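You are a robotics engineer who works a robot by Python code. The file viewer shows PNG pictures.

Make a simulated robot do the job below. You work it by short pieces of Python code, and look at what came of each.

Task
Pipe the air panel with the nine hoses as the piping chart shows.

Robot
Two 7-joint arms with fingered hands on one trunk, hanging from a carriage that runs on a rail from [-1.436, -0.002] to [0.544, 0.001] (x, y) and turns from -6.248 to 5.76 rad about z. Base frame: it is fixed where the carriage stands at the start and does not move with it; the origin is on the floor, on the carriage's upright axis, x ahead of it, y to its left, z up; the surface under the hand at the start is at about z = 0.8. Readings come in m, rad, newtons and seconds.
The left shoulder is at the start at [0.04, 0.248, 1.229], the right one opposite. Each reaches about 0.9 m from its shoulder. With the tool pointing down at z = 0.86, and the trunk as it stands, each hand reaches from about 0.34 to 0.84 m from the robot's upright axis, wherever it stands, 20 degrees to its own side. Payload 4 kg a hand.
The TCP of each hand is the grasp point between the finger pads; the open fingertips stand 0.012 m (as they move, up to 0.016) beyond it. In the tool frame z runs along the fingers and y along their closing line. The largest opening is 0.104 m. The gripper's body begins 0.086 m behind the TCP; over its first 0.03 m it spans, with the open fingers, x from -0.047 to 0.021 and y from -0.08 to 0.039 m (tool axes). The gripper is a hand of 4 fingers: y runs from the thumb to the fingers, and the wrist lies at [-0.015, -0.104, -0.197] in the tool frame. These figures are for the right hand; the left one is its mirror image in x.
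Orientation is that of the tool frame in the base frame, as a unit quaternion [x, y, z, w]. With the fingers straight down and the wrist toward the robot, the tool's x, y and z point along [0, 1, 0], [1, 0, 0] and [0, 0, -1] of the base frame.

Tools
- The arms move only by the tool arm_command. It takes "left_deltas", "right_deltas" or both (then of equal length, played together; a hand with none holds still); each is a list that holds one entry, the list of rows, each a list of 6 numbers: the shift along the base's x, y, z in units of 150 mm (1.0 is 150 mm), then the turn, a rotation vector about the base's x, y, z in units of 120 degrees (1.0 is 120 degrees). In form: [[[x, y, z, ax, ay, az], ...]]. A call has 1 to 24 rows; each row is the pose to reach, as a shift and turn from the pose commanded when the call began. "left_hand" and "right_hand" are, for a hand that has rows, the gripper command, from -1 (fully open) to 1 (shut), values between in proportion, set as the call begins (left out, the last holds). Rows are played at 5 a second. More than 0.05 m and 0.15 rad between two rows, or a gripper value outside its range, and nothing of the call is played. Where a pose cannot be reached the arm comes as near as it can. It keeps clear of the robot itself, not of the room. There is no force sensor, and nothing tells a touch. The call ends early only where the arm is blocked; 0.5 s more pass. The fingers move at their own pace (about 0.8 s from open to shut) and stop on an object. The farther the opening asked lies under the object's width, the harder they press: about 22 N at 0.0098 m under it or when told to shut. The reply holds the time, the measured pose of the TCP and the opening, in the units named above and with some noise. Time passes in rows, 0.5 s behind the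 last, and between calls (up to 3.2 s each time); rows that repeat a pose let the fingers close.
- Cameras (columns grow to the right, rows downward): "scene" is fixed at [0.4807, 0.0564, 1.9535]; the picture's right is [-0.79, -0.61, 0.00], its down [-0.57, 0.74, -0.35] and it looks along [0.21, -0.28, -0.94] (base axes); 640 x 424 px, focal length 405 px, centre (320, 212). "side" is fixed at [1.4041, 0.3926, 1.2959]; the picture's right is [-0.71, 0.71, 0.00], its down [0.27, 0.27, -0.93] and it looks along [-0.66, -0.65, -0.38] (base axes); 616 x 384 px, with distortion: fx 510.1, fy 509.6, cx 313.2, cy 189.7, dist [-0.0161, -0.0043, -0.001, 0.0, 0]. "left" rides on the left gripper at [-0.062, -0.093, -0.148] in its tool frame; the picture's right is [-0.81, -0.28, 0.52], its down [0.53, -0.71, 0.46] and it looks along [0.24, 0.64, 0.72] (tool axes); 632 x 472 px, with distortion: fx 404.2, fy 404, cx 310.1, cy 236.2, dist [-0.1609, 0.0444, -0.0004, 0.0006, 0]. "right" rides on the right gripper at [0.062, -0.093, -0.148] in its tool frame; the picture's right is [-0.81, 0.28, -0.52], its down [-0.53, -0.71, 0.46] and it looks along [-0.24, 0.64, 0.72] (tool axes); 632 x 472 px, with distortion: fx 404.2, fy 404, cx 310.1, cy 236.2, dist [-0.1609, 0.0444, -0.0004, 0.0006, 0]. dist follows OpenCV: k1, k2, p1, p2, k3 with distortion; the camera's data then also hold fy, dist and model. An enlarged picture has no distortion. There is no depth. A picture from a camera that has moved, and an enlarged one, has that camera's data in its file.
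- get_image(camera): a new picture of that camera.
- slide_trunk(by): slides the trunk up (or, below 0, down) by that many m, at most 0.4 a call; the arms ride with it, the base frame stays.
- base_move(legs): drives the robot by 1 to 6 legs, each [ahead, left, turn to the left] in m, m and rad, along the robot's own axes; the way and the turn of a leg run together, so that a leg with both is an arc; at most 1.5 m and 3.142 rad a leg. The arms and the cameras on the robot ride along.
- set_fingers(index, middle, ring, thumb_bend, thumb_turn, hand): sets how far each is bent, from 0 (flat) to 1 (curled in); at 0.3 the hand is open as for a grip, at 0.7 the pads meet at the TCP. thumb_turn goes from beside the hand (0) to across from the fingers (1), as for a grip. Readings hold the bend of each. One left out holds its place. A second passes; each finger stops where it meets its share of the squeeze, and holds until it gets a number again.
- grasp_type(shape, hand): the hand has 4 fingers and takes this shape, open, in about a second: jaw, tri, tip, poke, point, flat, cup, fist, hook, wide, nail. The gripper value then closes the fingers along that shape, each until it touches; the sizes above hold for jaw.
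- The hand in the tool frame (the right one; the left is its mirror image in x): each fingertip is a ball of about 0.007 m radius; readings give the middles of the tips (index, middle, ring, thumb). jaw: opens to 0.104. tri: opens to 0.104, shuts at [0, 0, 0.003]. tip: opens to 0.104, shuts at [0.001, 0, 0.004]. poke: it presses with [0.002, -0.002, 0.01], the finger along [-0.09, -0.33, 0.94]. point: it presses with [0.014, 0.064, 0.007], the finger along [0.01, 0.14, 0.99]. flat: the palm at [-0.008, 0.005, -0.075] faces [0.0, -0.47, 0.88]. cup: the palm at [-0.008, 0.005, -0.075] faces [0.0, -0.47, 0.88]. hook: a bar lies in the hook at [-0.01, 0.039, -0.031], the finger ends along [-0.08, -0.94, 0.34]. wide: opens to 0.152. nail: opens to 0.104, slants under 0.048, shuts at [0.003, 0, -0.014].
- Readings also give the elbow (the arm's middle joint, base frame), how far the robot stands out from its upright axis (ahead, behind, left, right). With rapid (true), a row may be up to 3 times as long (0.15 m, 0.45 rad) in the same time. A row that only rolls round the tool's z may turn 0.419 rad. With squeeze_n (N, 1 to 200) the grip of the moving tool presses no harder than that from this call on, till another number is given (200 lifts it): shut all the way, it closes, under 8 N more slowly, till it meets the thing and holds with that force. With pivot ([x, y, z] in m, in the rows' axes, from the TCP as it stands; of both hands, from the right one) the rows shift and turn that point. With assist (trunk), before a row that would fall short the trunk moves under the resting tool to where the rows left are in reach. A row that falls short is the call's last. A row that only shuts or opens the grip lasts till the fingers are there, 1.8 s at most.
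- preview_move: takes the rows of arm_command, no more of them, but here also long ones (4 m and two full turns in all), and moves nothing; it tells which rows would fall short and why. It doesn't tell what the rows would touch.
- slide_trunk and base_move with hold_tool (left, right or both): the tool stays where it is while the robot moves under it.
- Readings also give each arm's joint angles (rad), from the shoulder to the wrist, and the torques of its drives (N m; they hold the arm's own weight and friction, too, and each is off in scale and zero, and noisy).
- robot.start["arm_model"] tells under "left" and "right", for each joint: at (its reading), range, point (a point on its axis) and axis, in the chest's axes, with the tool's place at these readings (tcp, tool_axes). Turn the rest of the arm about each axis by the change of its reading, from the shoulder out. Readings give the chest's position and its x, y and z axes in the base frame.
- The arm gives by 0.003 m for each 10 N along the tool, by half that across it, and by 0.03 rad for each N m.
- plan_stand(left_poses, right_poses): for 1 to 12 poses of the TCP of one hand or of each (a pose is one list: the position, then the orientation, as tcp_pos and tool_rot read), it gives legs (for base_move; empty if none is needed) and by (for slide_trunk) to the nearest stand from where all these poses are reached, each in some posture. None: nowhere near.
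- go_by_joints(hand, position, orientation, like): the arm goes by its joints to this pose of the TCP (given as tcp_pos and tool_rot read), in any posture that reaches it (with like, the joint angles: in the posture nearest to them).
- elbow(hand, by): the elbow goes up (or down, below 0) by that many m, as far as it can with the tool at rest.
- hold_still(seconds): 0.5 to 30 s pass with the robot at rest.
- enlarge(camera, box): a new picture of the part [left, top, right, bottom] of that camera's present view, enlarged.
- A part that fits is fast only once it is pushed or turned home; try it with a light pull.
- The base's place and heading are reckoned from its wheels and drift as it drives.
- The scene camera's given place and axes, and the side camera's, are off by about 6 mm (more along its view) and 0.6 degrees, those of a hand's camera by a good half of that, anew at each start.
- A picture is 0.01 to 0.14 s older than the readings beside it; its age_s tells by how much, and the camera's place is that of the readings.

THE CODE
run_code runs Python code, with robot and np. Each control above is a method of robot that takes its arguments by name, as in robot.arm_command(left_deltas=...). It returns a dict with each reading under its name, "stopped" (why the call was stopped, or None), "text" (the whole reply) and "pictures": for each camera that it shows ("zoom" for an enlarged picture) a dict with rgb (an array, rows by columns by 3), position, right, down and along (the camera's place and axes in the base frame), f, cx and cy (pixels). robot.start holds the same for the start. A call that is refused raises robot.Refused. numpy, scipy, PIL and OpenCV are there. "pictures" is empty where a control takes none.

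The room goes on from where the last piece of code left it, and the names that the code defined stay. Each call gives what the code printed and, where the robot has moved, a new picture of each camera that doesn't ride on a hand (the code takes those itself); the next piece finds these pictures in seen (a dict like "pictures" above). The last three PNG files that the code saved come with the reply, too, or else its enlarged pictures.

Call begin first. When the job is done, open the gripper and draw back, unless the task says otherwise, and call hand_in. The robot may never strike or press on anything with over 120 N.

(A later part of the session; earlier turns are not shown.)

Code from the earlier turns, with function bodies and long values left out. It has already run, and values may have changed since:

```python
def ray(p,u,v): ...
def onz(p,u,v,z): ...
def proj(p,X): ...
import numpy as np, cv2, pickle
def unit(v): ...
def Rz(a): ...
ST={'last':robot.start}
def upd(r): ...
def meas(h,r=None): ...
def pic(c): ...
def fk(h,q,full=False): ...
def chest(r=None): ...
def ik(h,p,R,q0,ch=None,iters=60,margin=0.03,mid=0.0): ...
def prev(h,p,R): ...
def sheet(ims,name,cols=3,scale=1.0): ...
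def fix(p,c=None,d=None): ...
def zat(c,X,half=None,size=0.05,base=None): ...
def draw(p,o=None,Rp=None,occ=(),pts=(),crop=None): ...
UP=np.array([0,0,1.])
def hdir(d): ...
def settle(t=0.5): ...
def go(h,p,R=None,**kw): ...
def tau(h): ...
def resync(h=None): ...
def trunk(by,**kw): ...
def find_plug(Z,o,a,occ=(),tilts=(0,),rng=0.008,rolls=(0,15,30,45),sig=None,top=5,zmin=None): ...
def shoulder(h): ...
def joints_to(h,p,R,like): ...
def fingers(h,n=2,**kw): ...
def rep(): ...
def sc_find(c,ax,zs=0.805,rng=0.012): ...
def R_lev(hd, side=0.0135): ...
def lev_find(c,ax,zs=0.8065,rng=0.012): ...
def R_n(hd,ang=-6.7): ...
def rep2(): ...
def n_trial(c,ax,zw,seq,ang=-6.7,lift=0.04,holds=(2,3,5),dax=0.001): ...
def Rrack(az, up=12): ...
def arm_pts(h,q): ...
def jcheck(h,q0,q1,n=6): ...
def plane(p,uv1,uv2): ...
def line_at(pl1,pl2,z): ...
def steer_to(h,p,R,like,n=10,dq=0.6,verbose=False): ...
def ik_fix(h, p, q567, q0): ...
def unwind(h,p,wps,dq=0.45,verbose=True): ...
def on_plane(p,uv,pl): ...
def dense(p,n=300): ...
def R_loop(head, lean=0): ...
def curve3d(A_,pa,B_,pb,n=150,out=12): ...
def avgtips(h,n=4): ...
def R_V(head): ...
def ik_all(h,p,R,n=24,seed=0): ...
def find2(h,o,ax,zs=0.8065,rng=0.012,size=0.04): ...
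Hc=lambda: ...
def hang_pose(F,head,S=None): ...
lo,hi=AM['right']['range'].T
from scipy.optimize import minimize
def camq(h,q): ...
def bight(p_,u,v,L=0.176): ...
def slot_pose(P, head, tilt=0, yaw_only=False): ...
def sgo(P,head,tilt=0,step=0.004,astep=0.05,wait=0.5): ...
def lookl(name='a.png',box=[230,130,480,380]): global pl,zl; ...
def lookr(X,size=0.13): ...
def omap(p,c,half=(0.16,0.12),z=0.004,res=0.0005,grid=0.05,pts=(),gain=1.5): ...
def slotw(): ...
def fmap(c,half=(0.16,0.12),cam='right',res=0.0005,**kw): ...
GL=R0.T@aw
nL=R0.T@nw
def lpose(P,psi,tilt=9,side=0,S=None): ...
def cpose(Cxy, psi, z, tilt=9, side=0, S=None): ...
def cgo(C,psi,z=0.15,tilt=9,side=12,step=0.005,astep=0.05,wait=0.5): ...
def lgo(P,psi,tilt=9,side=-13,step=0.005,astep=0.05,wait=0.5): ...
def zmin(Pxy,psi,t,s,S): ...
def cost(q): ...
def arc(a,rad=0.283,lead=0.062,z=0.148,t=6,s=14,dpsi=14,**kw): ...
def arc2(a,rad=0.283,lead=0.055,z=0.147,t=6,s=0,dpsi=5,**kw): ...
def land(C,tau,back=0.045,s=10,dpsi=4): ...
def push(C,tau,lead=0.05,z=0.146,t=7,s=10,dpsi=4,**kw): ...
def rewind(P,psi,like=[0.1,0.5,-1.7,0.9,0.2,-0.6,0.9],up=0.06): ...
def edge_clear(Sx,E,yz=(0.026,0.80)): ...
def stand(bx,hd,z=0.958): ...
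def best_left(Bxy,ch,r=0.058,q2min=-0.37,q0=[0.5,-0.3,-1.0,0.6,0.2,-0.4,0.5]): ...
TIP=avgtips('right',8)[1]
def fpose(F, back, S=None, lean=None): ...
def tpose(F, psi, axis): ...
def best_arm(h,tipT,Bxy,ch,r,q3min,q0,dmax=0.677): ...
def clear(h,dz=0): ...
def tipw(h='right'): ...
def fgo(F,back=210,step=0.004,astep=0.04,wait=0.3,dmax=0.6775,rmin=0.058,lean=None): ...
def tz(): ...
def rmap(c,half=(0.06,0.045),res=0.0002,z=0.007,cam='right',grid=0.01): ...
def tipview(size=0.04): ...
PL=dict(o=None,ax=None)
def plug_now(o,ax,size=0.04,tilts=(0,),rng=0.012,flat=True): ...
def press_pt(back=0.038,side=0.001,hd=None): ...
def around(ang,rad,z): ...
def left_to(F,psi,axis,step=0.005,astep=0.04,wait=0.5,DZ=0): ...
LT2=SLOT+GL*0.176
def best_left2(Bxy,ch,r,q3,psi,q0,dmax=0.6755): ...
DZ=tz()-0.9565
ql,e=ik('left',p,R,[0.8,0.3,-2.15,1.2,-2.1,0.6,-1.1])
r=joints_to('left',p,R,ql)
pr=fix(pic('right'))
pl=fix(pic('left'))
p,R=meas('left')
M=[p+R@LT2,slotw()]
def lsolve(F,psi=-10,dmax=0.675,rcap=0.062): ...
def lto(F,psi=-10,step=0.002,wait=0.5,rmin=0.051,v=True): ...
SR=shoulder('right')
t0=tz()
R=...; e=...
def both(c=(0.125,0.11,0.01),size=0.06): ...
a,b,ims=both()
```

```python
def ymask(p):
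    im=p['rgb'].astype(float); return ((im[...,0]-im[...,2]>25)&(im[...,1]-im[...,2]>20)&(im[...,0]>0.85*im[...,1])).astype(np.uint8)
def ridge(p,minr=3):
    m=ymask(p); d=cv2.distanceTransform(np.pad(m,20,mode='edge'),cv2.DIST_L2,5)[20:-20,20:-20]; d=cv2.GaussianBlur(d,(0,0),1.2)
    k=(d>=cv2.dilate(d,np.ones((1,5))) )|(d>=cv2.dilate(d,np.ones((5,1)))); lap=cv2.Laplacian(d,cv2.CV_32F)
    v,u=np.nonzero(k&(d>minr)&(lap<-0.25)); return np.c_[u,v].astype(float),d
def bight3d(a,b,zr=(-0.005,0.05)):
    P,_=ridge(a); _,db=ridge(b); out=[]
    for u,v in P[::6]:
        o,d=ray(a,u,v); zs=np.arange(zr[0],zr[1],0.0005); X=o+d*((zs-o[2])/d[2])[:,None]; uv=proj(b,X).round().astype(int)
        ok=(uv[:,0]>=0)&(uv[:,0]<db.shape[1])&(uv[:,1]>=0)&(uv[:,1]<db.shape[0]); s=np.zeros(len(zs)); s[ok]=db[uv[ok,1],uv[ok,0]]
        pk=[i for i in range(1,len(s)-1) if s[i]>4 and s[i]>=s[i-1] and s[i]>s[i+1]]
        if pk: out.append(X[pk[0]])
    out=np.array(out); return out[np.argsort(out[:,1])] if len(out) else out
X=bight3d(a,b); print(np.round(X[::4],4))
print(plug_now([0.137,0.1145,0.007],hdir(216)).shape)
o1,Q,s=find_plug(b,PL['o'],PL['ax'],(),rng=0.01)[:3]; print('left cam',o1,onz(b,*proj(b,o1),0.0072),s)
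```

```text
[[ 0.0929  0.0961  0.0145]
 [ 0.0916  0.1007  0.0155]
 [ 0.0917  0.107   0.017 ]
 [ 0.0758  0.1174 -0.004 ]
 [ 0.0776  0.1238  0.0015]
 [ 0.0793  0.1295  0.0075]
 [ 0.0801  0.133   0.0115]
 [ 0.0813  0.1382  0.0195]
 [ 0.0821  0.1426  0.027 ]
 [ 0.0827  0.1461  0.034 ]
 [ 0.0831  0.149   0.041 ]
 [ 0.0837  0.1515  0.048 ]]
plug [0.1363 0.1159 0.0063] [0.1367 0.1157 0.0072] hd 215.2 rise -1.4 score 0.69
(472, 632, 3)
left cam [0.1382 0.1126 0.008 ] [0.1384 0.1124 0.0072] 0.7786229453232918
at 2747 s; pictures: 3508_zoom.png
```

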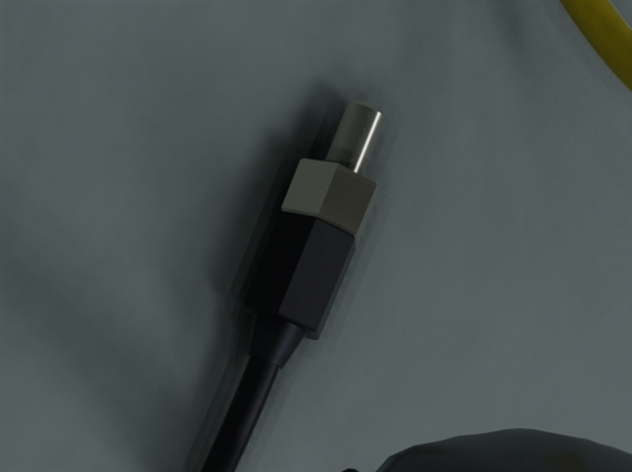

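```python
def max_clear(h,tipT,F,ch,q3,q0,dmax):
    c,C=ch
    def full(v): return np.r_[v[:2],q3,v[2:]]
    def f(v):
        x,T,P,A=fk(h,full(v),True); return c+C@(x+T@tipT),c+C@P[1],c+C@P[3],c+C@P[5]
    cons=[{'type':'eq','fun':lambda v:f(v)[0]-F},{'type':'ineq','fun':lambda v:dmax-np.linalg.norm(f(v)[3]-f(v)[1])}]
    b=[x for i,x in enumerate(zip(lo+0.2,hi-0.2)) if i!=2]; b[1]=(-0.3,2); b[2]=(0.26,2)
    s=minimize(lambda v:-edge_clear(*f(v)[1:3]),np.delete(q0,2),bounds=b,constraints=cons,method='SLSQP'); o=f(s.x)
    return int(round(edge_clear(o[1],o[2])*1000)) if np.linalg.norm(o[0]-F)<3e-4 else -1
u=hdir(25)
for hd in (92,93,94,95):
    ch=(np.array([-0.0115,-0.0005,0.9578]),Rz(hd)); row=[]
    for B in [(0.147,0.122),(0.135,0.125),(0.147,0.14),(0.16,0.14),(0.16,0.155),(0.175,0.16)]:
        B=np.r_[B,0]
        row.append((max_clear('left',LT2,B+[0.006,0.01,0.002],ch,-2.0,np.array([0.4,-0.15,-2,0.6,-1.7,0.4,-1.5]),0.6755),
          max_clear('right',TIP,B+u*0.027+UP*0.0135,ch,-2.14,np.array([0.2,0.1,-2,0.4,0,-0.4,0.1]),0.678),max_clear('right',TIP,B-u*0.022+UP*0.0155,ch,-2.14,np.array([0.2,0.1,-2,0.4,0,-0.4,0.1]),0.678)))
    print(hd,row)
print(np.degrees(np.arctan2(chest()[1][1,0],chest()[1][0,0])))
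```

```text
92 [(59, 48, 44), (61, 47, 41), (60, 47, 44), (57, 49, 47), (58, 45, 47), (54, 46, 49)]
93 [(54, 53, 49), (57, 51, 46), (56, 52, 49), (53, 54, 52), (54, 52, 51), (49, 53, 54)]
94 [(50, 57, 53), (53, 56, 51), (52, 57, 54), (48, 59, 56), (49, 58, 56), (45, 58, 59)]
95 [(46, 62, 58), (49, 60, 55), (47, 62, 58), (44, 63, 61), (45, 62, 61), (40, 63, 63)]
94.04846899003275
at 2747 s; pictures: none, as the robot has not moved
```

```python
trunk(0.025); print(tz(),clear('left',tz()-0.9565),ST['last']['left_elbow'])
r=upd(robot.elbow(hand='left',by=0.02)); settle(); resync(); print(r['stopped'],r['text'][-300:] if r['stopped'] else '',tz(),clear('left',tz()-0.9565),ST['last']['left_elbow'],ST['last']['left_joint angles'],ST['last']['right_joint angles'])
p,R=meas('left'); print(p+R@LT2,tipw())
```

```text
0.9814999999999999 0.057 [-0.2319, 0.1463, 0.6829]
None  0.9814999999999999 0.0734 [-0.2139, 0.1805, 0.6973] [0.56, -0.108, -2.335, 0.778, -1.461, 0.347, -1.468] [0.236, 0.262, -1.955, 0.649, 0.002, -0.536, 0.073]
[0.0993 0.0948 0.0375] [0.1771 0.1573 0.0534]
at 2750 s; pictures: scene, side
```

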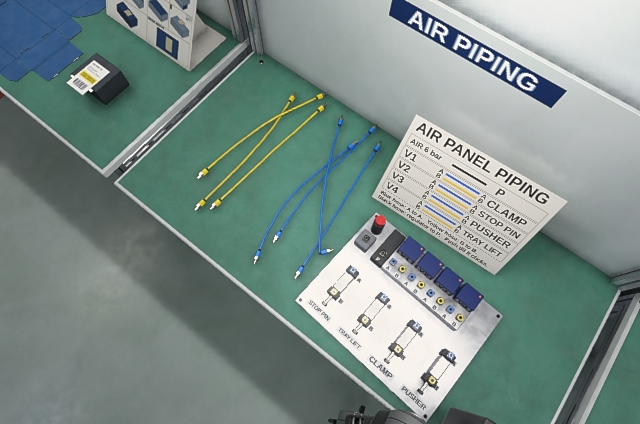

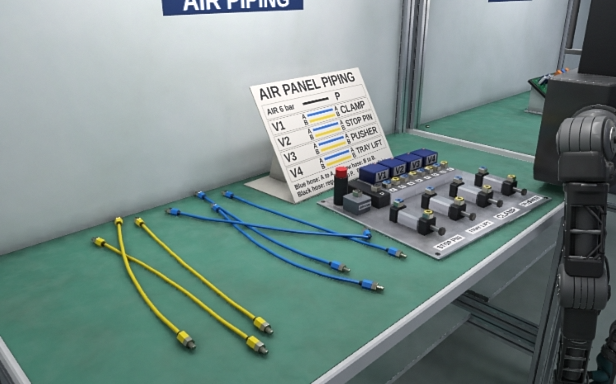

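```python
print(clear('right',tz()-0.9565),ST['last']['right_elbow'])
r=upd(robot.elbow(hand='right',by=0.006)); settle(); resync(); print(r['stopped'],tz(),clear('right',tz()-0.9565),clear('left',tz()-0.9565),ST['last']['right_elbow'],ST['last']['right_joint angles'],ST['last']['left_joint angles'],tipw())
trunk(0.9565-tz()); print(tz(),clear('left'),clear('right'),tipw(),ST['last']['right_joint angles'],ST['last']['left_joint angles'])
```

```text
0.0631 [0.2859, 0.1232, 0.6664]
None 0.9814999999999999 0.0654 0.0728 [0.2813, 0.1288, 0.6702] [0.264, 0.25, -2.049, 0.648, 0.042, -0.536, 0.127] [0.56, -0.108, -2.335, 0.777, -1.459, 0.347, -1.468] [0.1777 0.1575 0.0533]
0.9564999999999999 0.0734 0.0678 [0.177  0.158  0.0275] [0.281, 0.246, -2.098, 0.658, 0.063, -0.539, 0.155] [0.567, -0.108, -2.344, 0.787, -1.461, 0.342, -1.456]
at 2753 s; pictures: scene, side
```

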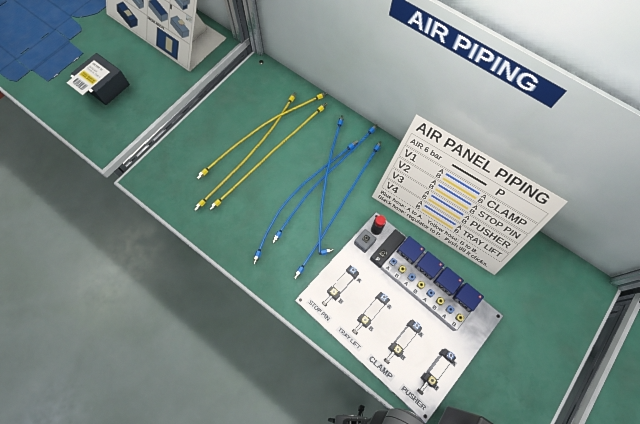

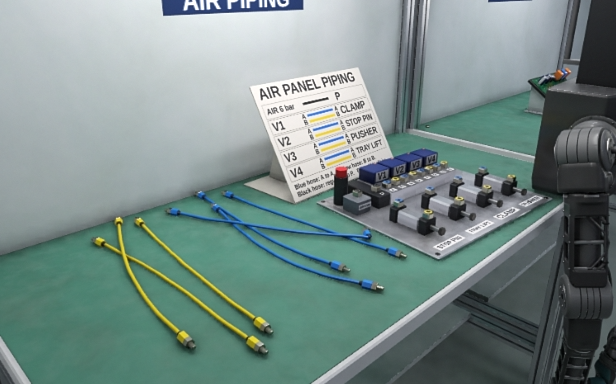

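```python
plug_now(PL['o'],PL['ax']); F=press_pt(0.041,0.001,214); print(F)
F[2]=0.024; fgo(F,203,step=0.004); F[2]=0.0175; fgo(F,203,step=0.002); print(clear('right')); F[2]=0.0135; r=fgo(F,203,step=0.0008,dmax=0.6787); print(np.round(tipw(),4),clear('right'),tz(),r['right_joint angles'],r['right_joint torques'])
J=PL['o']-PL['ax']*0.033
def plug_up(el=22,hd=None,cam='right'):
    hd=PL['hd'] if hd is None else hd; a=hdir(hd)*np.cos(np.radians(el))+UP*np.sin(np.radians(el)); o=np.r_[J[:2],0.004]+a*0.033
    z=zat(cam,o-a*0.008,size=0.045); o1,Q,s=find_plug(z,o,a,(),tilts=(-12,0,12),rng=0.006,rolls=(0,20,40),top=4)[:3]; a=Q[:,2]
    print(cam,'plug',np.round(o1,4),'hd',round(np.degrees(np.arctan2(a[1],a[0]))%360,1),'rise',round(np.degrees(np.arcsin(a[2])),1),'score',round(s,2)); return o1,Q,draw(z,o1,Q)
o1,Q,i1=plug_up(); o2,Q2,i2=plug_up(cam='left'); sheet([i1,i2],'a.png',cols=2)
```

```text
plug [0.1361 0.1159 0.0061] [0.1366 0.1157 0.0072] hd 215.3 rise -1.2 score 0.68
[0.1708 0.1384 0.0072]
0.0578
[0.1714 0.1375 0.015 ] 0.0543 0.9564999999999999 [0.195, 0.157, -2.03, 0.468, 0.014, -0.456, 0.098] [2.34, 0.5, 1.02, 2.41, 0.06, -0.21, 0.06]
right plug [0.1357 0.1153 0.0079] hd 215.7 rise 4.0 score 0.56
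left plug [0.1396 0.1132 0.0129] hd 215.9 rise 7.6 score 0.78
at 2758 s; pictures: scene, side, a.png
```

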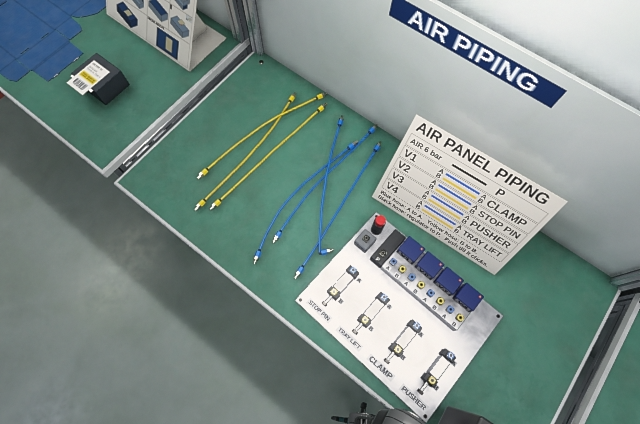

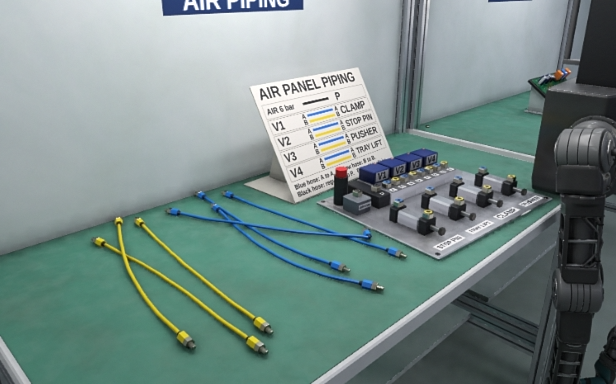

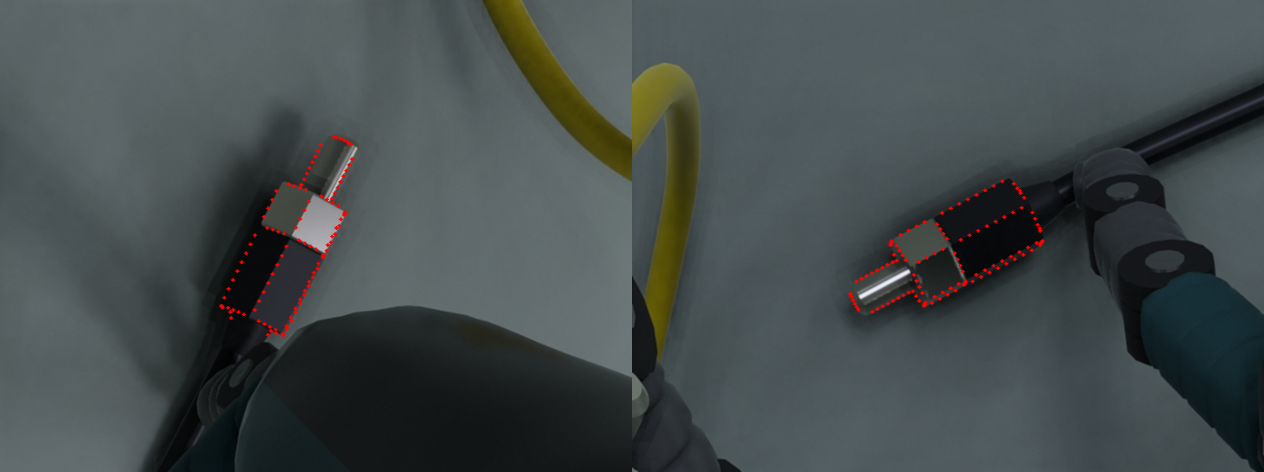

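```python
LEAN=[0,-0.07,0]
F[2]=0.0135; r=fgo(F,203,step=0.003,astep=0.015,dmax=0.6795,lean=LEAN); print(np.round(tipw(),4),clear('right'),tz(),r['right_joint angles'],r['right_joint torques'])
for z in (0.0125,0.0117):
    F[2]=z; r=fgo(F,203,step=0.001,dmax=0.6795,lean=LEAN); print(np.round(tipw(),4),clear('right'),tz(),r['right_joint angles'],r['right_joint torques'],r['right_bend']); o2,Q2,i2=plug_up(cam='left')
o1,Q,i1=plug_up(); sheet([i1,i2],'a.png',cols=2)
```

```text
[0.1705 0.1381 0.0132] 0.0584 0.9564999999999999 [0.213, 0.141, -2.018, 0.424, 0.243, -0.394, -0.136] [3.44, -0.62, 0.83, 2.0, 0.21, -0.17, -0.05]
[0.171  0.1396 0.0124] 0.0575 0.9564999999999999 [0.208, 0.131, -2.018, 0.4, 0.25, -0.382, -0.141] [3.5, -0.01, 0.65, 2.03, 0.04, 0.01, 0.03] [0.8, 0.01, 0.8, 0.34, 0.97]
left plug [0.1415 0.1144 0.0197] hd 213.2 rise 25.3 score 0.69
[0.171  0.1393 0.0124] 0.0575 0.9564999999999999 [0.208, 0.131, -2.018, 0.401, 0.25, -0.382, -0.141] [3.42, -0.14, 0.48, 1.52, 0.17, -0.11, -0.01] [0.8, 0.0, 0.8, 0.34, 0.97]
left plug [0.1416 0.1143 0.0195] hd 213.3 rise 25.2 score 0.69
right plug [0.1384 0.117  0.016 ] hd 212.7 rise 23.9 score 0.62
at 2762 s; pictures: scene, side, a.png
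```

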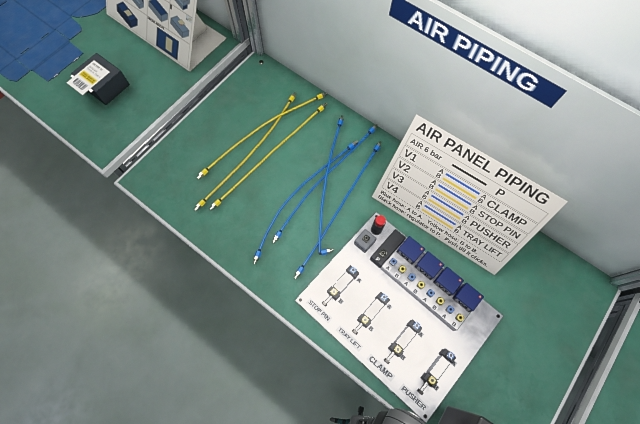

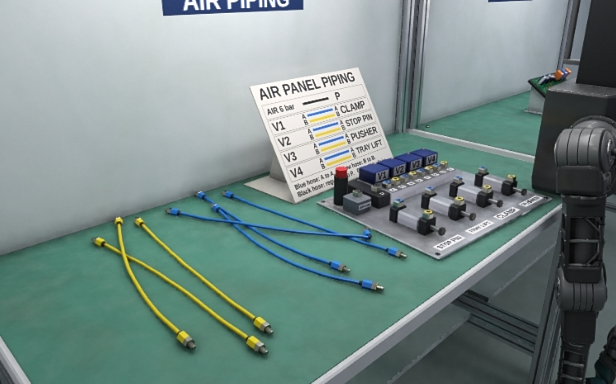

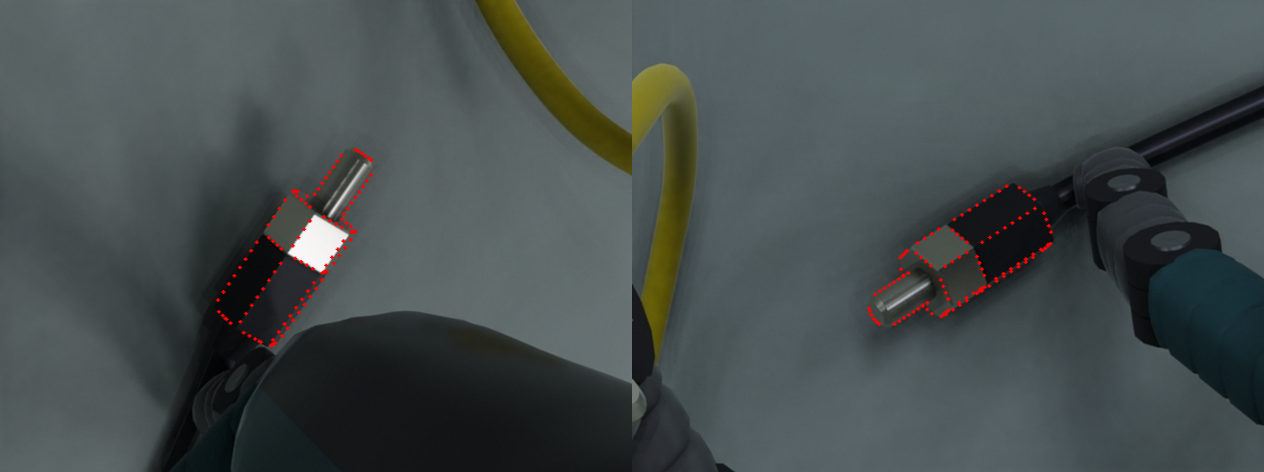

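```python
lto([0.118,0.108,0.003],psi=-3,step=0.004,wait=2)
a,b,ims=both((0.128,0.108,0.008),0.045); X=bight3d(a,b,(-0.002,0.03)); print(np.round(X[::4],4)); sheet(ims,'a.png',cols=2)
```

```text
[0.118 0.108 0.003] pred 0.0664 clear 0.0597 tz 0.9565 axis [ 0.33 -0.13 -0.94] [0.469, -0.068, -2.199, 0.782, -1.918, 0.293, -1.089] [5.9, -3.02]
[[0.0988 0.0724 0.004 ]
 [0.0995 0.075  0.    ]
 [0.1085 0.1128 0.011 ]
 [0.1068 0.1184 0.011 ]
 [0.106  0.1235 0.013 ]
 [0.1053 0.1278 0.015 ]
 [0.0933 0.1371 0.001 ]
 [0.0938 0.1415 0.007 ]
 [0.0937 0.1452 0.0125]
 [0.0939 0.1481 0.0185]
 [0.0949 0.15   0.0255]]
at 2766 s; pictures: scene, side, a.png
```

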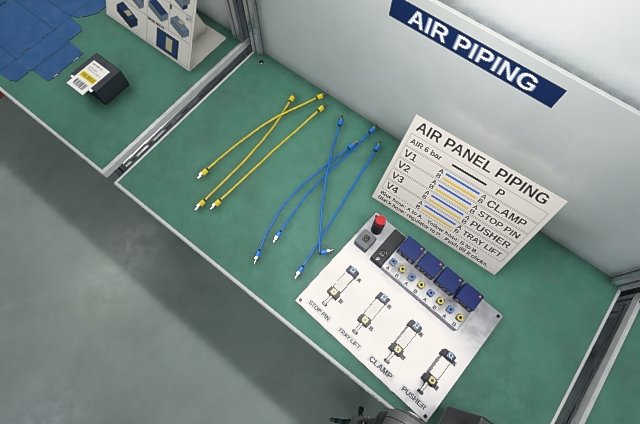

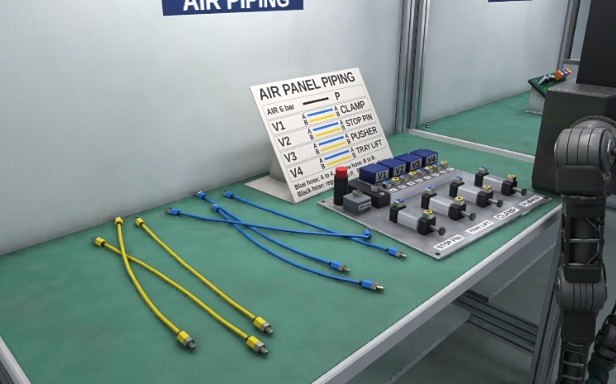

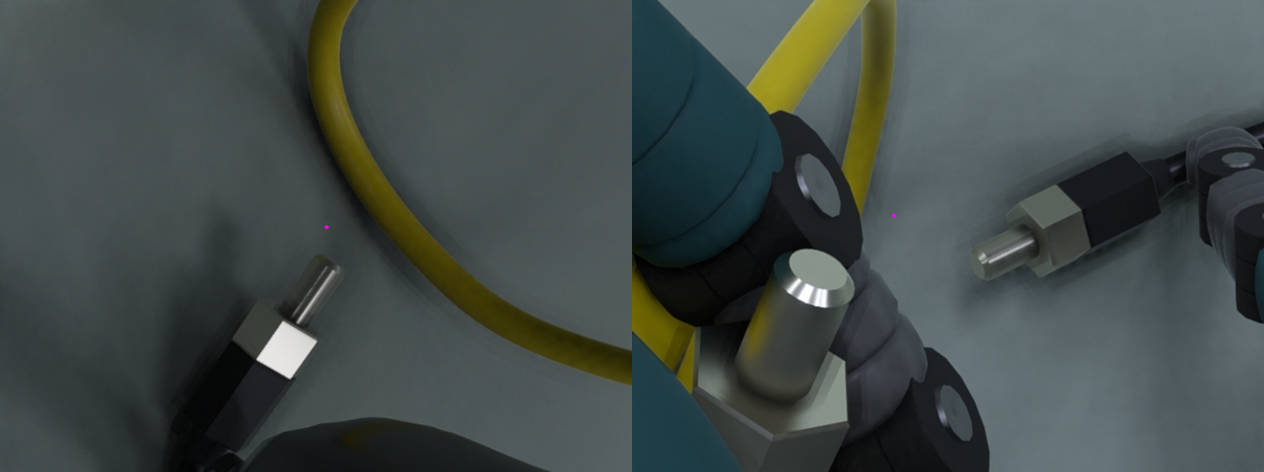

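```python
ims=[]
for P in ([0.127,0.124,0.003],[0.14,0.132,0.003],[0.152,0.139,0.003]):
    lto(P,psi=-3,step=0.003,wait=1); a,b,i2=both((0.14,0.115,0.008),0.045); ims+=i2
sheet(ims[::2]+ims[1::2],'a.png',cols=3,scale=0.8)
```

```text
[0.127 0.124 0.003] pred 0.0614 clear 0.0497 tz 0.9565 axis [ 0.32 -0.13 -0.94] [0.37, -0.073, -1.909, 0.689, -1.953, 0.412, -1.346] [6.13, -4.34]
NOT MOVED left hand would fall short: row 1 (row 1: the arm would meet the robot's body; short by 0.007 m and 0.017 rad; no clear posture reaches the last pose from here; with assist the robot looks for a place from which the rows are in reach)
left fingertips at the last pose, as now bent (base frame): [[0.124, 0.161, 0.192], [0.112, 0.15, 0.19], [0.1, 0.139, 0.192], [0.143, 0.135, 0.243]]
Traceback (most recent call last):
  File "code267", line 3, in <module>
    lto(P,psi=-3,step=0.003,wait=1); a,b,i2=both((0.14,0.115,0.008),0.045); ims+=i2
    ~~~^^^^^^^^^^^^^^^^^^^^^^^^^^^^
  File "code258", line 17, in lto
    if r is None or r['bad']: raise RuntimeError('arm')
                              ^^^^^^^^^^^^^^^^^^^^^^^^^
RuntimeError: arm
at 2769 s; pictures: scene, side, 3563_zoom.png, 3565_zoom.png
```

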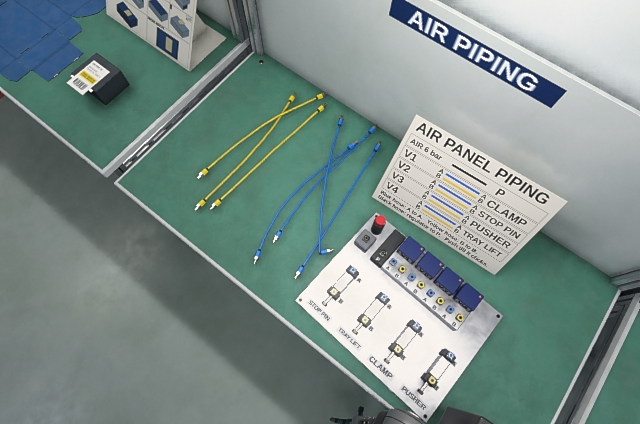

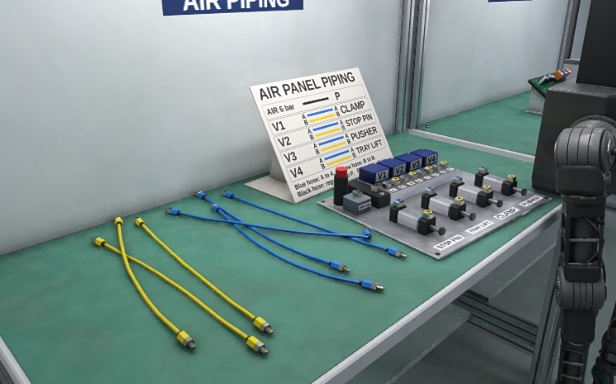

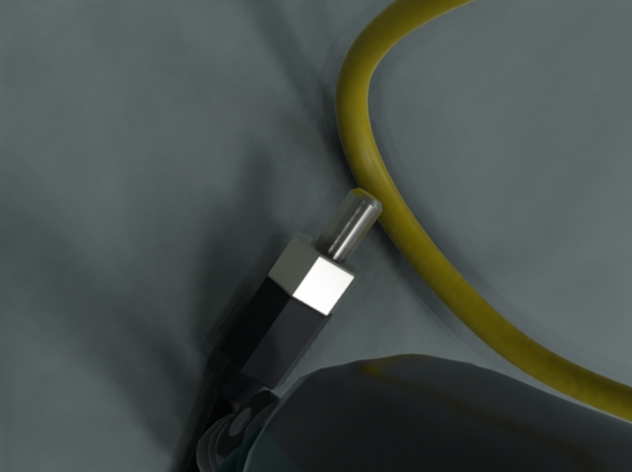

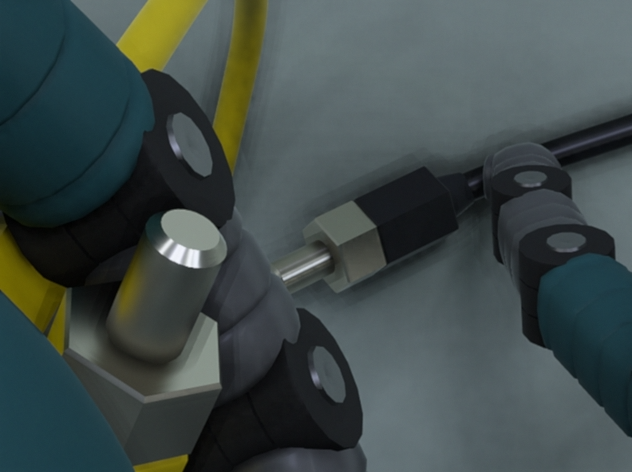

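```python
print(ST['last']['left_joint torques'],clear('left'))
t=fingers('left',2,thumb_bend=0.5,thumb_turn=0.85); print(t,ST['last']['left_bend'])
r=upd(robot.elbow(hand='left',by=0.012)); settle(); print(r['stopped'],tz(),clear('left'),ST['last']['left_joint angles'],ST['last']['left_joint torques'],tipw())
for P in ([0.14,0.132,0.003],[0.152,0.139,0.003],[0.165,0.146,0.003]):
    R,cl,e,q=lsolve(np.array(P),-3); print(P,round(cl,4),np.round(R@GL,2),prev('left',np.array(P)-R@LT2,R)[:120].replace('\n',' | '))
sheet([pic('right'),pic('left')],'a.png',cols=2)
```

```text
[5.87, -3.88, 3.82, 5.31, 0.22, -0.31, -0.01] 0.0497
[[-0.0064 -0.0039 -0.0032]
 [ 0.01   -0.0021 -0.0052]
 [ 0.0254 -0.0043 -0.009 ]
 [-0.0207 -0.0358  0.0026]] [0.75, 0.74, 0.75, 0.55, 0.88]
None 0.9564999999999999 0.0568 [0.422, -0.094, -2.054, 0.691, -1.847, 0.363, -1.299] [5.96, -4.15, 3.64, 4.19, 0.13, -0.33, -0.05] [0.1708 0.1375 0.014 ]
[0.14, 0.132, 0.003] 0.0551 [ 0.32 -0.14 -0.94] every row is in reach | left fingertips at the last pose, as now bent (base frame): [[0.123, 0.155, 0.193], [0.111, 0.144,
[0.152, 0.139, 0.003] 0.0532 [ 0.33 -0.11 -0.94] left hand would fall short: row 1 (row 1: the arm would meet the robot's body; short by 0.009 m and 0.0 rad; no clear po
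[0.165, 0.146, 0.003] 0.0506 [ 0.35 -0.08 -0.93] left hand would fall short: row 1 (row 1: the arm would meet the robot's body; short by 0.016 m and 0.035 rad; no clear
at 2773 s; pictures: scene, side, a.png
```

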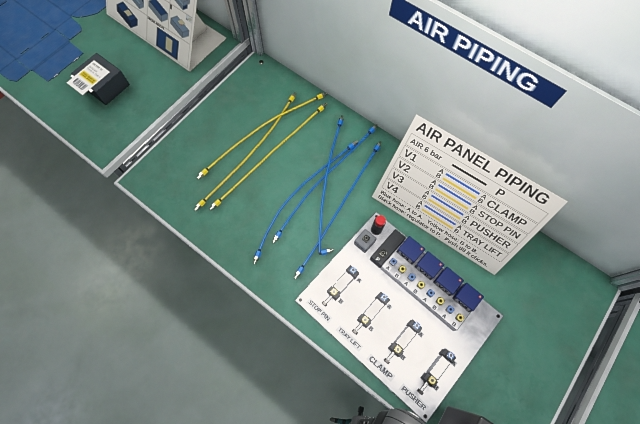

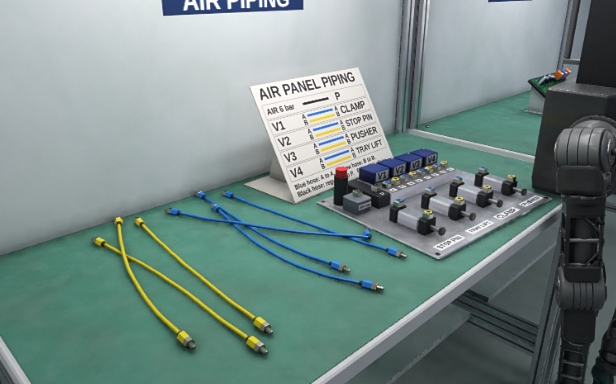

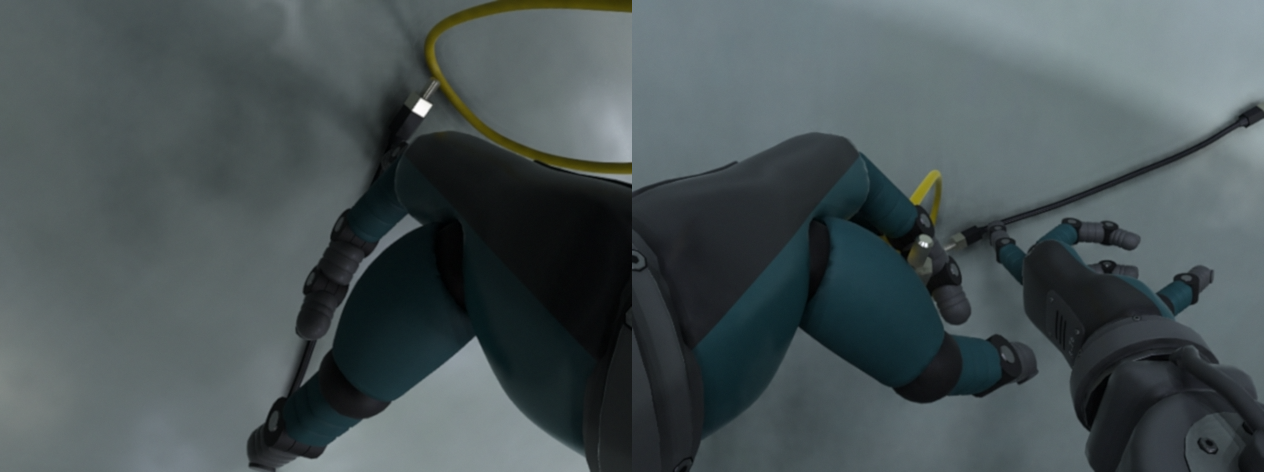

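```python
t=fingers('left',2,thumb_bend=0.58,thumb_turn=1.0); print(t,ST['last']['left_bend'])
LEAN=[-0.07,-0.07,0]; r=fgo(F,203,step=0.003,astep=0.012,dmax=0.6795,lean=LEAN); print(np.round(tipw(),4),clear('right'),tz(),r['right_joint angles'],r['right_joint torques'])
for P in ([0.14,0.132,0.003],[0.152,0.139,0.003],[0.165,0.146,0.003]):
    R,cl,e,q=lsolve(np.array(P),-3); print(P,round(cl,4),np.round(R@GL,2),prev('left',np.array(P)-R@LT2,R)[:120].replace('\n',' | '))
sheet([zat('right',(0.14,0.115,0.008),size=0.045),pic('left')],'a.png',cols=2)
```

```text
[[-0.0064 -0.0039 -0.0032]
 [ 0.01   -0.0021 -0.0052]
 [ 0.0254 -0.0043 -0.009 ]
 [ 0.     -0.0252  0.004 ]] [0.75, 0.74, 0.75, 0.58, 1.0]
[0.1727 0.1387 0.0121] 0.054 0.9564999999999999 [0.187, 0.126, -2.009, 0.323, 0.171, -0.243, -0.075] [2.9, -0.06, 0.85, 1.92, 0.16, 0.0, -0.08]
[0.14, 0.132, 0.003] 0.0552 [ 0.32 -0.14 -0.94] every row is in reach | left fingertips at the last pose, as now bent (base frame): [[0.123, 0.155, 0.193], [0.111, 0.144,
[0.152, 0.139, 0.003] 0.0534 [ 0.33 -0.12 -0.94] left hand would fall short: row 1 (row 1: the arm would meet the robot's body; short by 0.009 m and 0.0 rad; the last po
[0.165, 0.146, 0.003] 0.0508 [ 0.35 -0.08 -0.93] left hand would fall short: row 1 (row 1: the arm would meet the robot's body; short by 0.017 m and 0.035 rad; the last
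at 2781 s; pictures: scene, side, a.png
```

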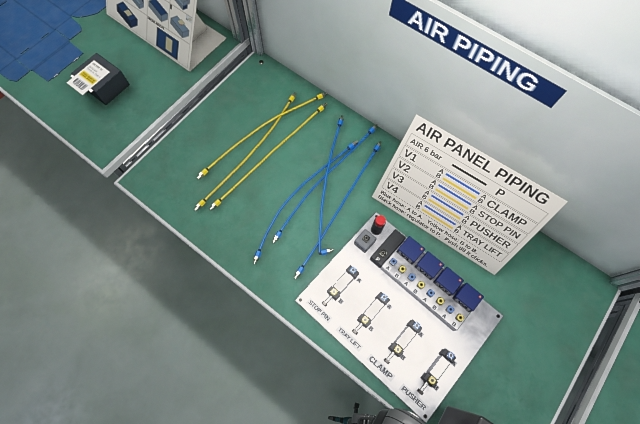

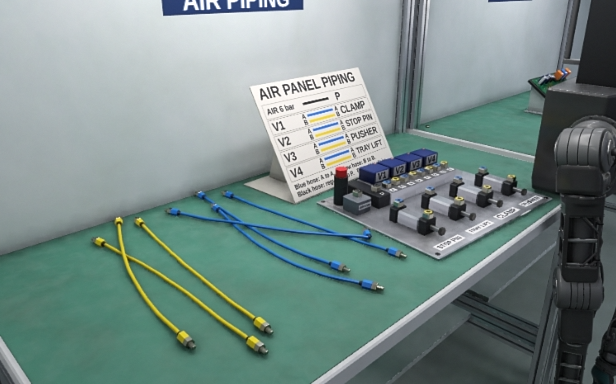

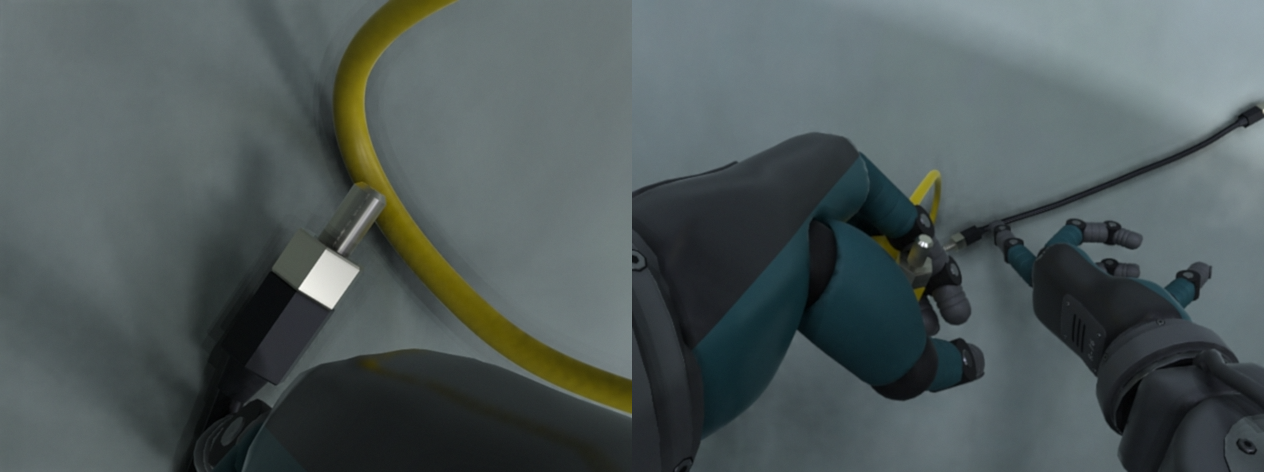

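```python
LEAN=[-0.01,-0.08,0]; r=fgo(F,203,step=0.003,astep=0.012,dmax=0.6795,lean=LEAN); print(np.round(tipw(),4),clear('right'))
ims=[]; view=lambda: zat('right',(0.14,0.115,0.008),size=0.04)
for P in ([0.134,0.129,0.003],[0.139,0.133,0.003]):
    lto(P,psi=-3,step=0.003,wait=1); ims.append(view())
    if clear('left')<0.0495: break
sheet(ims,'a.png',cols=2)
```

```text
[0.1721 0.1374 0.013 ] 0.0569
[0.134 0.129 0.003] pred 0.056 clear 0.0525 tz 0.9565 axis [ 0.31 -0.15 -0.94] [0.387, -0.126, -1.96, 0.616, -1.831, 0.415, -1.403] [6.45, -4.34]
NOT MOVED left hand would fall short: row 1 (row 1: the arm would meet the robot's body; short by 0.005 m and 0.0 rad; the last pose is in reach with the trunk moved by -0.05 m; with assist the robot looks for a place from which the rows are in reach)
left fingertips at the last pose, as now bent (base frame): [[0.123, 0.16, 0.192], [0.111, 0.149, 0.19], [0.099, 0.137, 0.192], [0.131, 0.145, 0.207]]
Traceback (most recent call last):
  File "code270", line 4, in <module>
    lto(P,psi=-3,step=0.003,wait=1); ims.append(view())
    ~~~^^^^^^^^^^^^^^^^^^^^^^^^^^^^
  File "code258", line 17, in lto
    if r is None or r['bad']: raise RuntimeError('arm')
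                              ^^^^^^^^^^^^^^^^^^^^^^^^^
RuntimeError: arm
at 2786 s; pictures: scene, side, 3597_zoom.png
```

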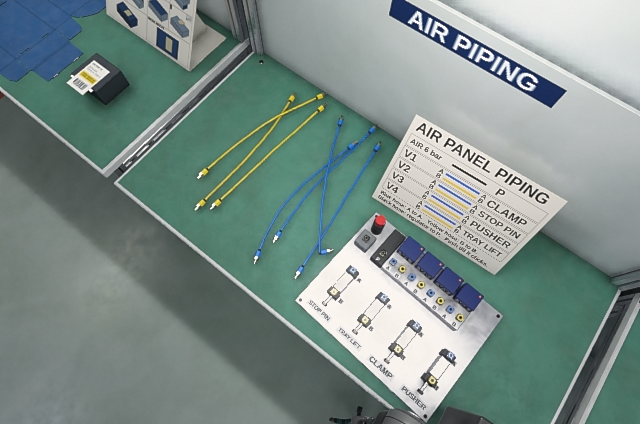

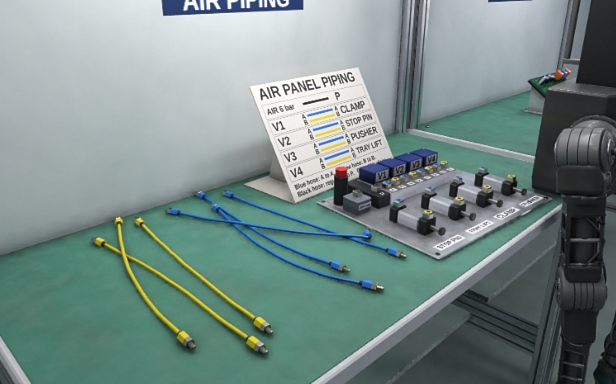

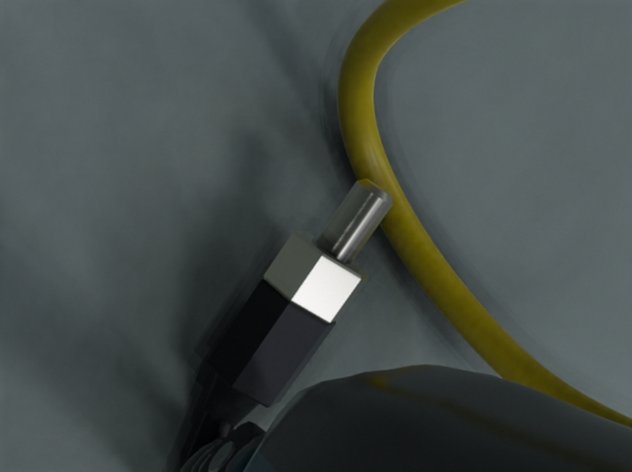

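```python
z=view(); print([np.round(onz(z,*uv,0.003),4) for uv in [(357,100),(385,200),(450,295)]]); ims=[]
for i in range(6):
    F=F+hdir(213)*0.005; F[2]=0.012; r=fgo(F,203,step=0.001,dmax=0.679,lean=LEAN); print(np.round(tipw(),4),clear('right'),tz(),r['right_joint angles'][3],r['right_joint torques'][:2]); ims.append(zat('right',(0.13,0.11,0.008),size=0.04))
    if clear('right')<0.0505 or tz()<t0-0.0015: break
sheet(ims,'a.png',cols=3,scale=0.8)
```

```text
[array([0.1169, 0.0989, 0.003 ]), array([0.1196, 0.1164, 0.003 ]), array([0.1155, 0.1375, 0.003 ])]
[0.1682 0.1354 0.0132] 0.0567 0.9564999999999999 0.377 [2.3, -1.4]
[0.1653 0.1351 0.0132] 0.0561 0.9564999999999999 0.367 [2.09, -2.37]
[0.1598 0.1323 0.013 ] 0.0542 0.9564999999999999 0.358 [2.68, -2.74]
[0.1585 0.1309 0.013 ] 0.0538 0.9564999999999999 0.347 [1.63, -3.45]
[0.152  0.1262 0.0136] 0.0553 0.9564999999999999 0.36 [1.95, -2.49]
[0.1485 0.124  0.0129] 0.0531 0.9564999999999999 0.342 [2.17, -3.04]
at 2797 s; pictures: scene, side, a.png
```

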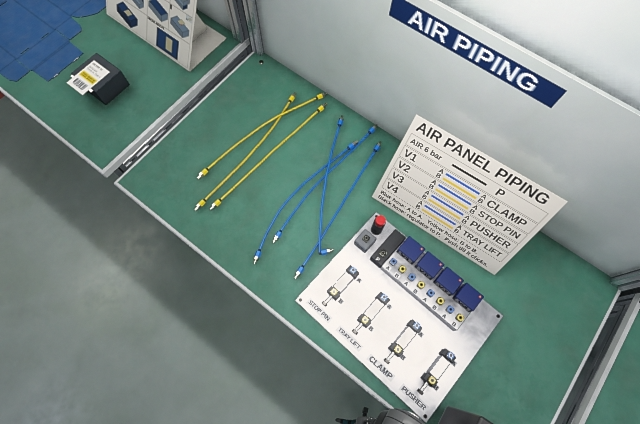

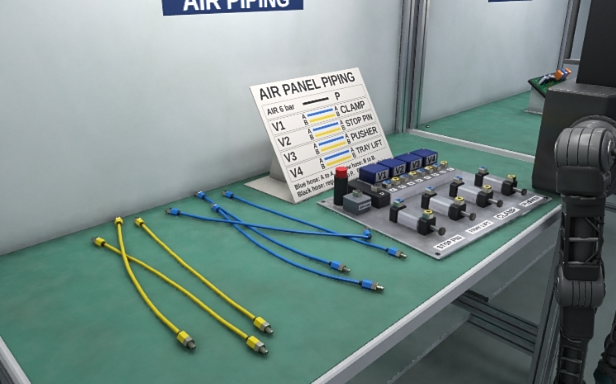

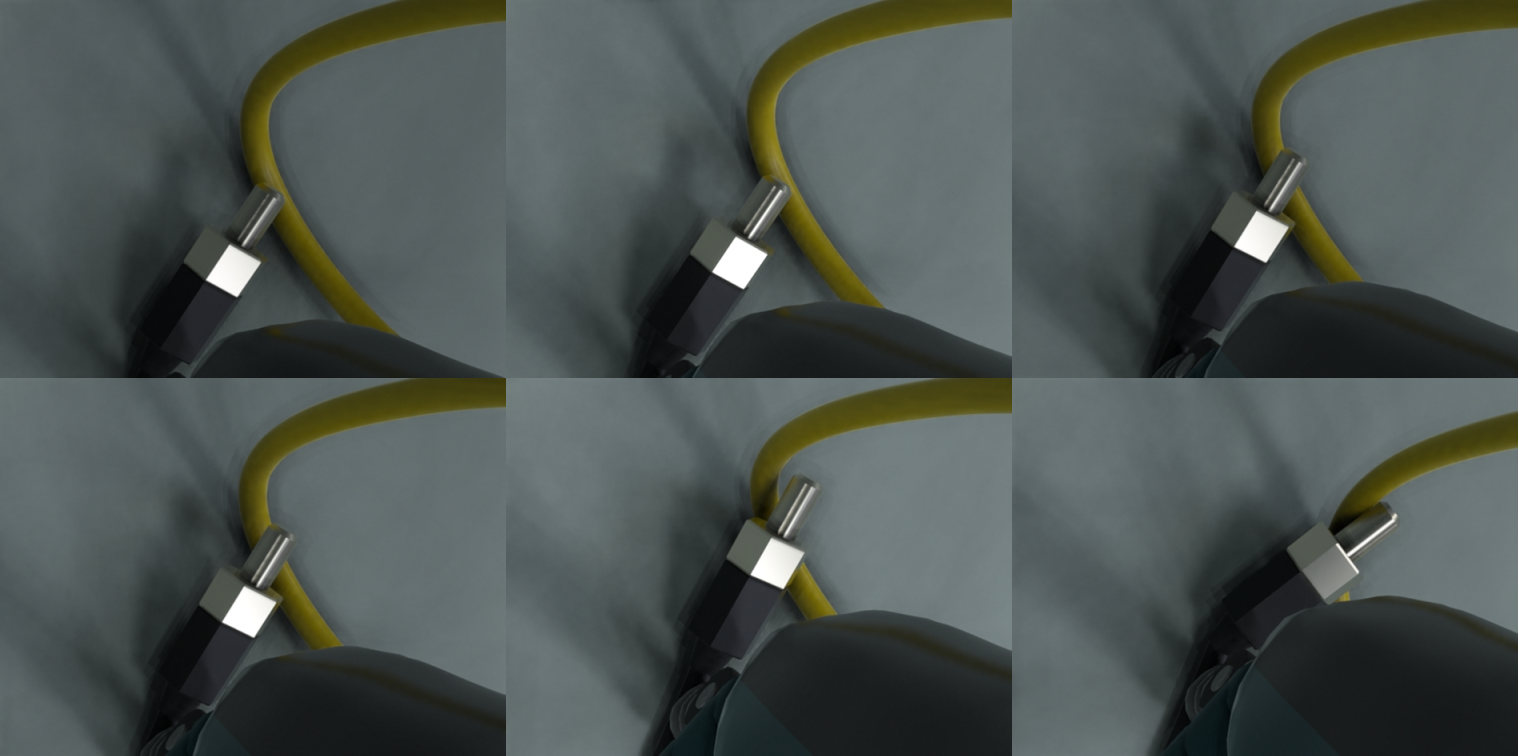

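```python
J=tipw()+hdir(213)*0.008; o1,Q,i1=plug_up(20,190); z=zat('right',(0.125,0.112,0.008),size=0.03); zl=zat('left',(0.125,0.112,0.008),size=0.04)
print([np.round(onz(z,*uv,0.003),4) for uv in [(316,236)]]); sheet([i1,np.clip(z['rgb']*1.6,0,255),zl],'a.png',cols=3,scale=0.8)
```

```text
right plug [0.1126 0.1144 0.0125] hd 190.2 rise 23.6 score 0.49
[array([0.1208, 0.1127, 0.003 ])]
at 2798 s; pictures: a.png
```

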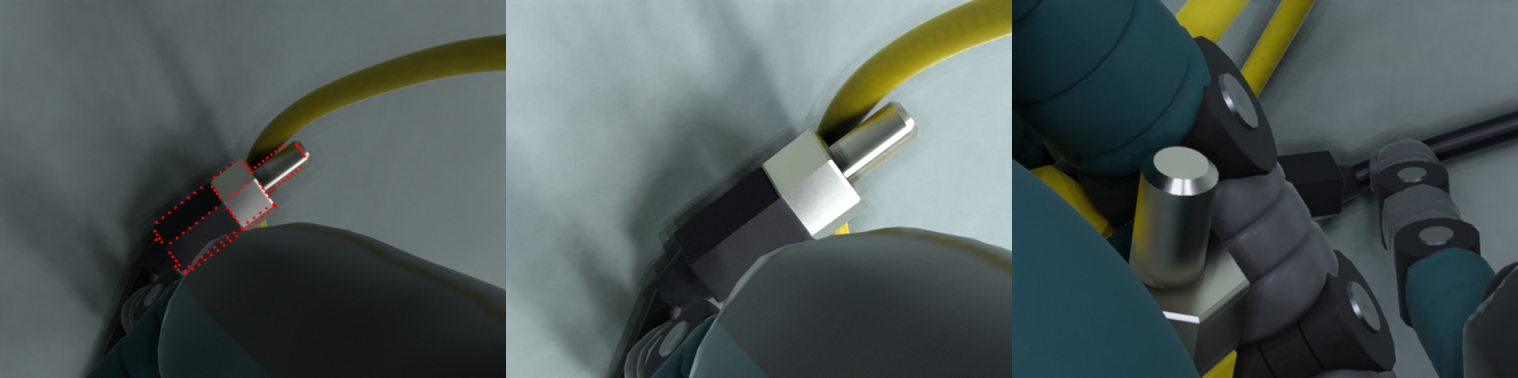

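```python
print([np.round(onz(z,*uv,0.003),4) for uv in [(405,162),(420,285)]])
def near(): return np.clip(zat('right',(0.118,0.112,0.008),size=0.03)['rgb']*1.5,0,255)
ims=[near()]
for P in ([0.131,0.136,0.002],[0.128,0.143,0.001]):
    try: lto(P,psi=-3,step=0.003,wait=1); ims.append(near())
    except RuntimeError as e: print(e); break
    if clear('left')<0.0495: break
sheet(ims,'a.png',cols=3,scale=0.8)
```

```text
[array([0.1055, 0.111 , 0.003 ]), array([0.1109, 0.126 , 0.003 ])]
[0.131 0.136 0.002] pred 0.0536 clear 0.0496 tz 0.9565 axis [ 0.31 -0.16 -0.94] [0.361, -0.131, -1.859, 0.576, -1.834, 0.454, -1.501] [6.4, -4.26]
NOT MOVED left hand would fall short: row 1 (row 1: the arm would meet the robot's body; short by 0.007 m and 0.017 rad; the last pose is in reach with the trunk moved by -0.05 m; with assist the robot looks for a place from which the rows are in reach)
left fingertips at the last pose, as now bent (base frame): [[0.113, 0.169, 0.191], [0.102, 0.157, 0.189], [0.09, 0.147, 0.192], [0.123, 0.154, 0.206]]
arm
at 2801 s; pictures: scene, side, a.png
```

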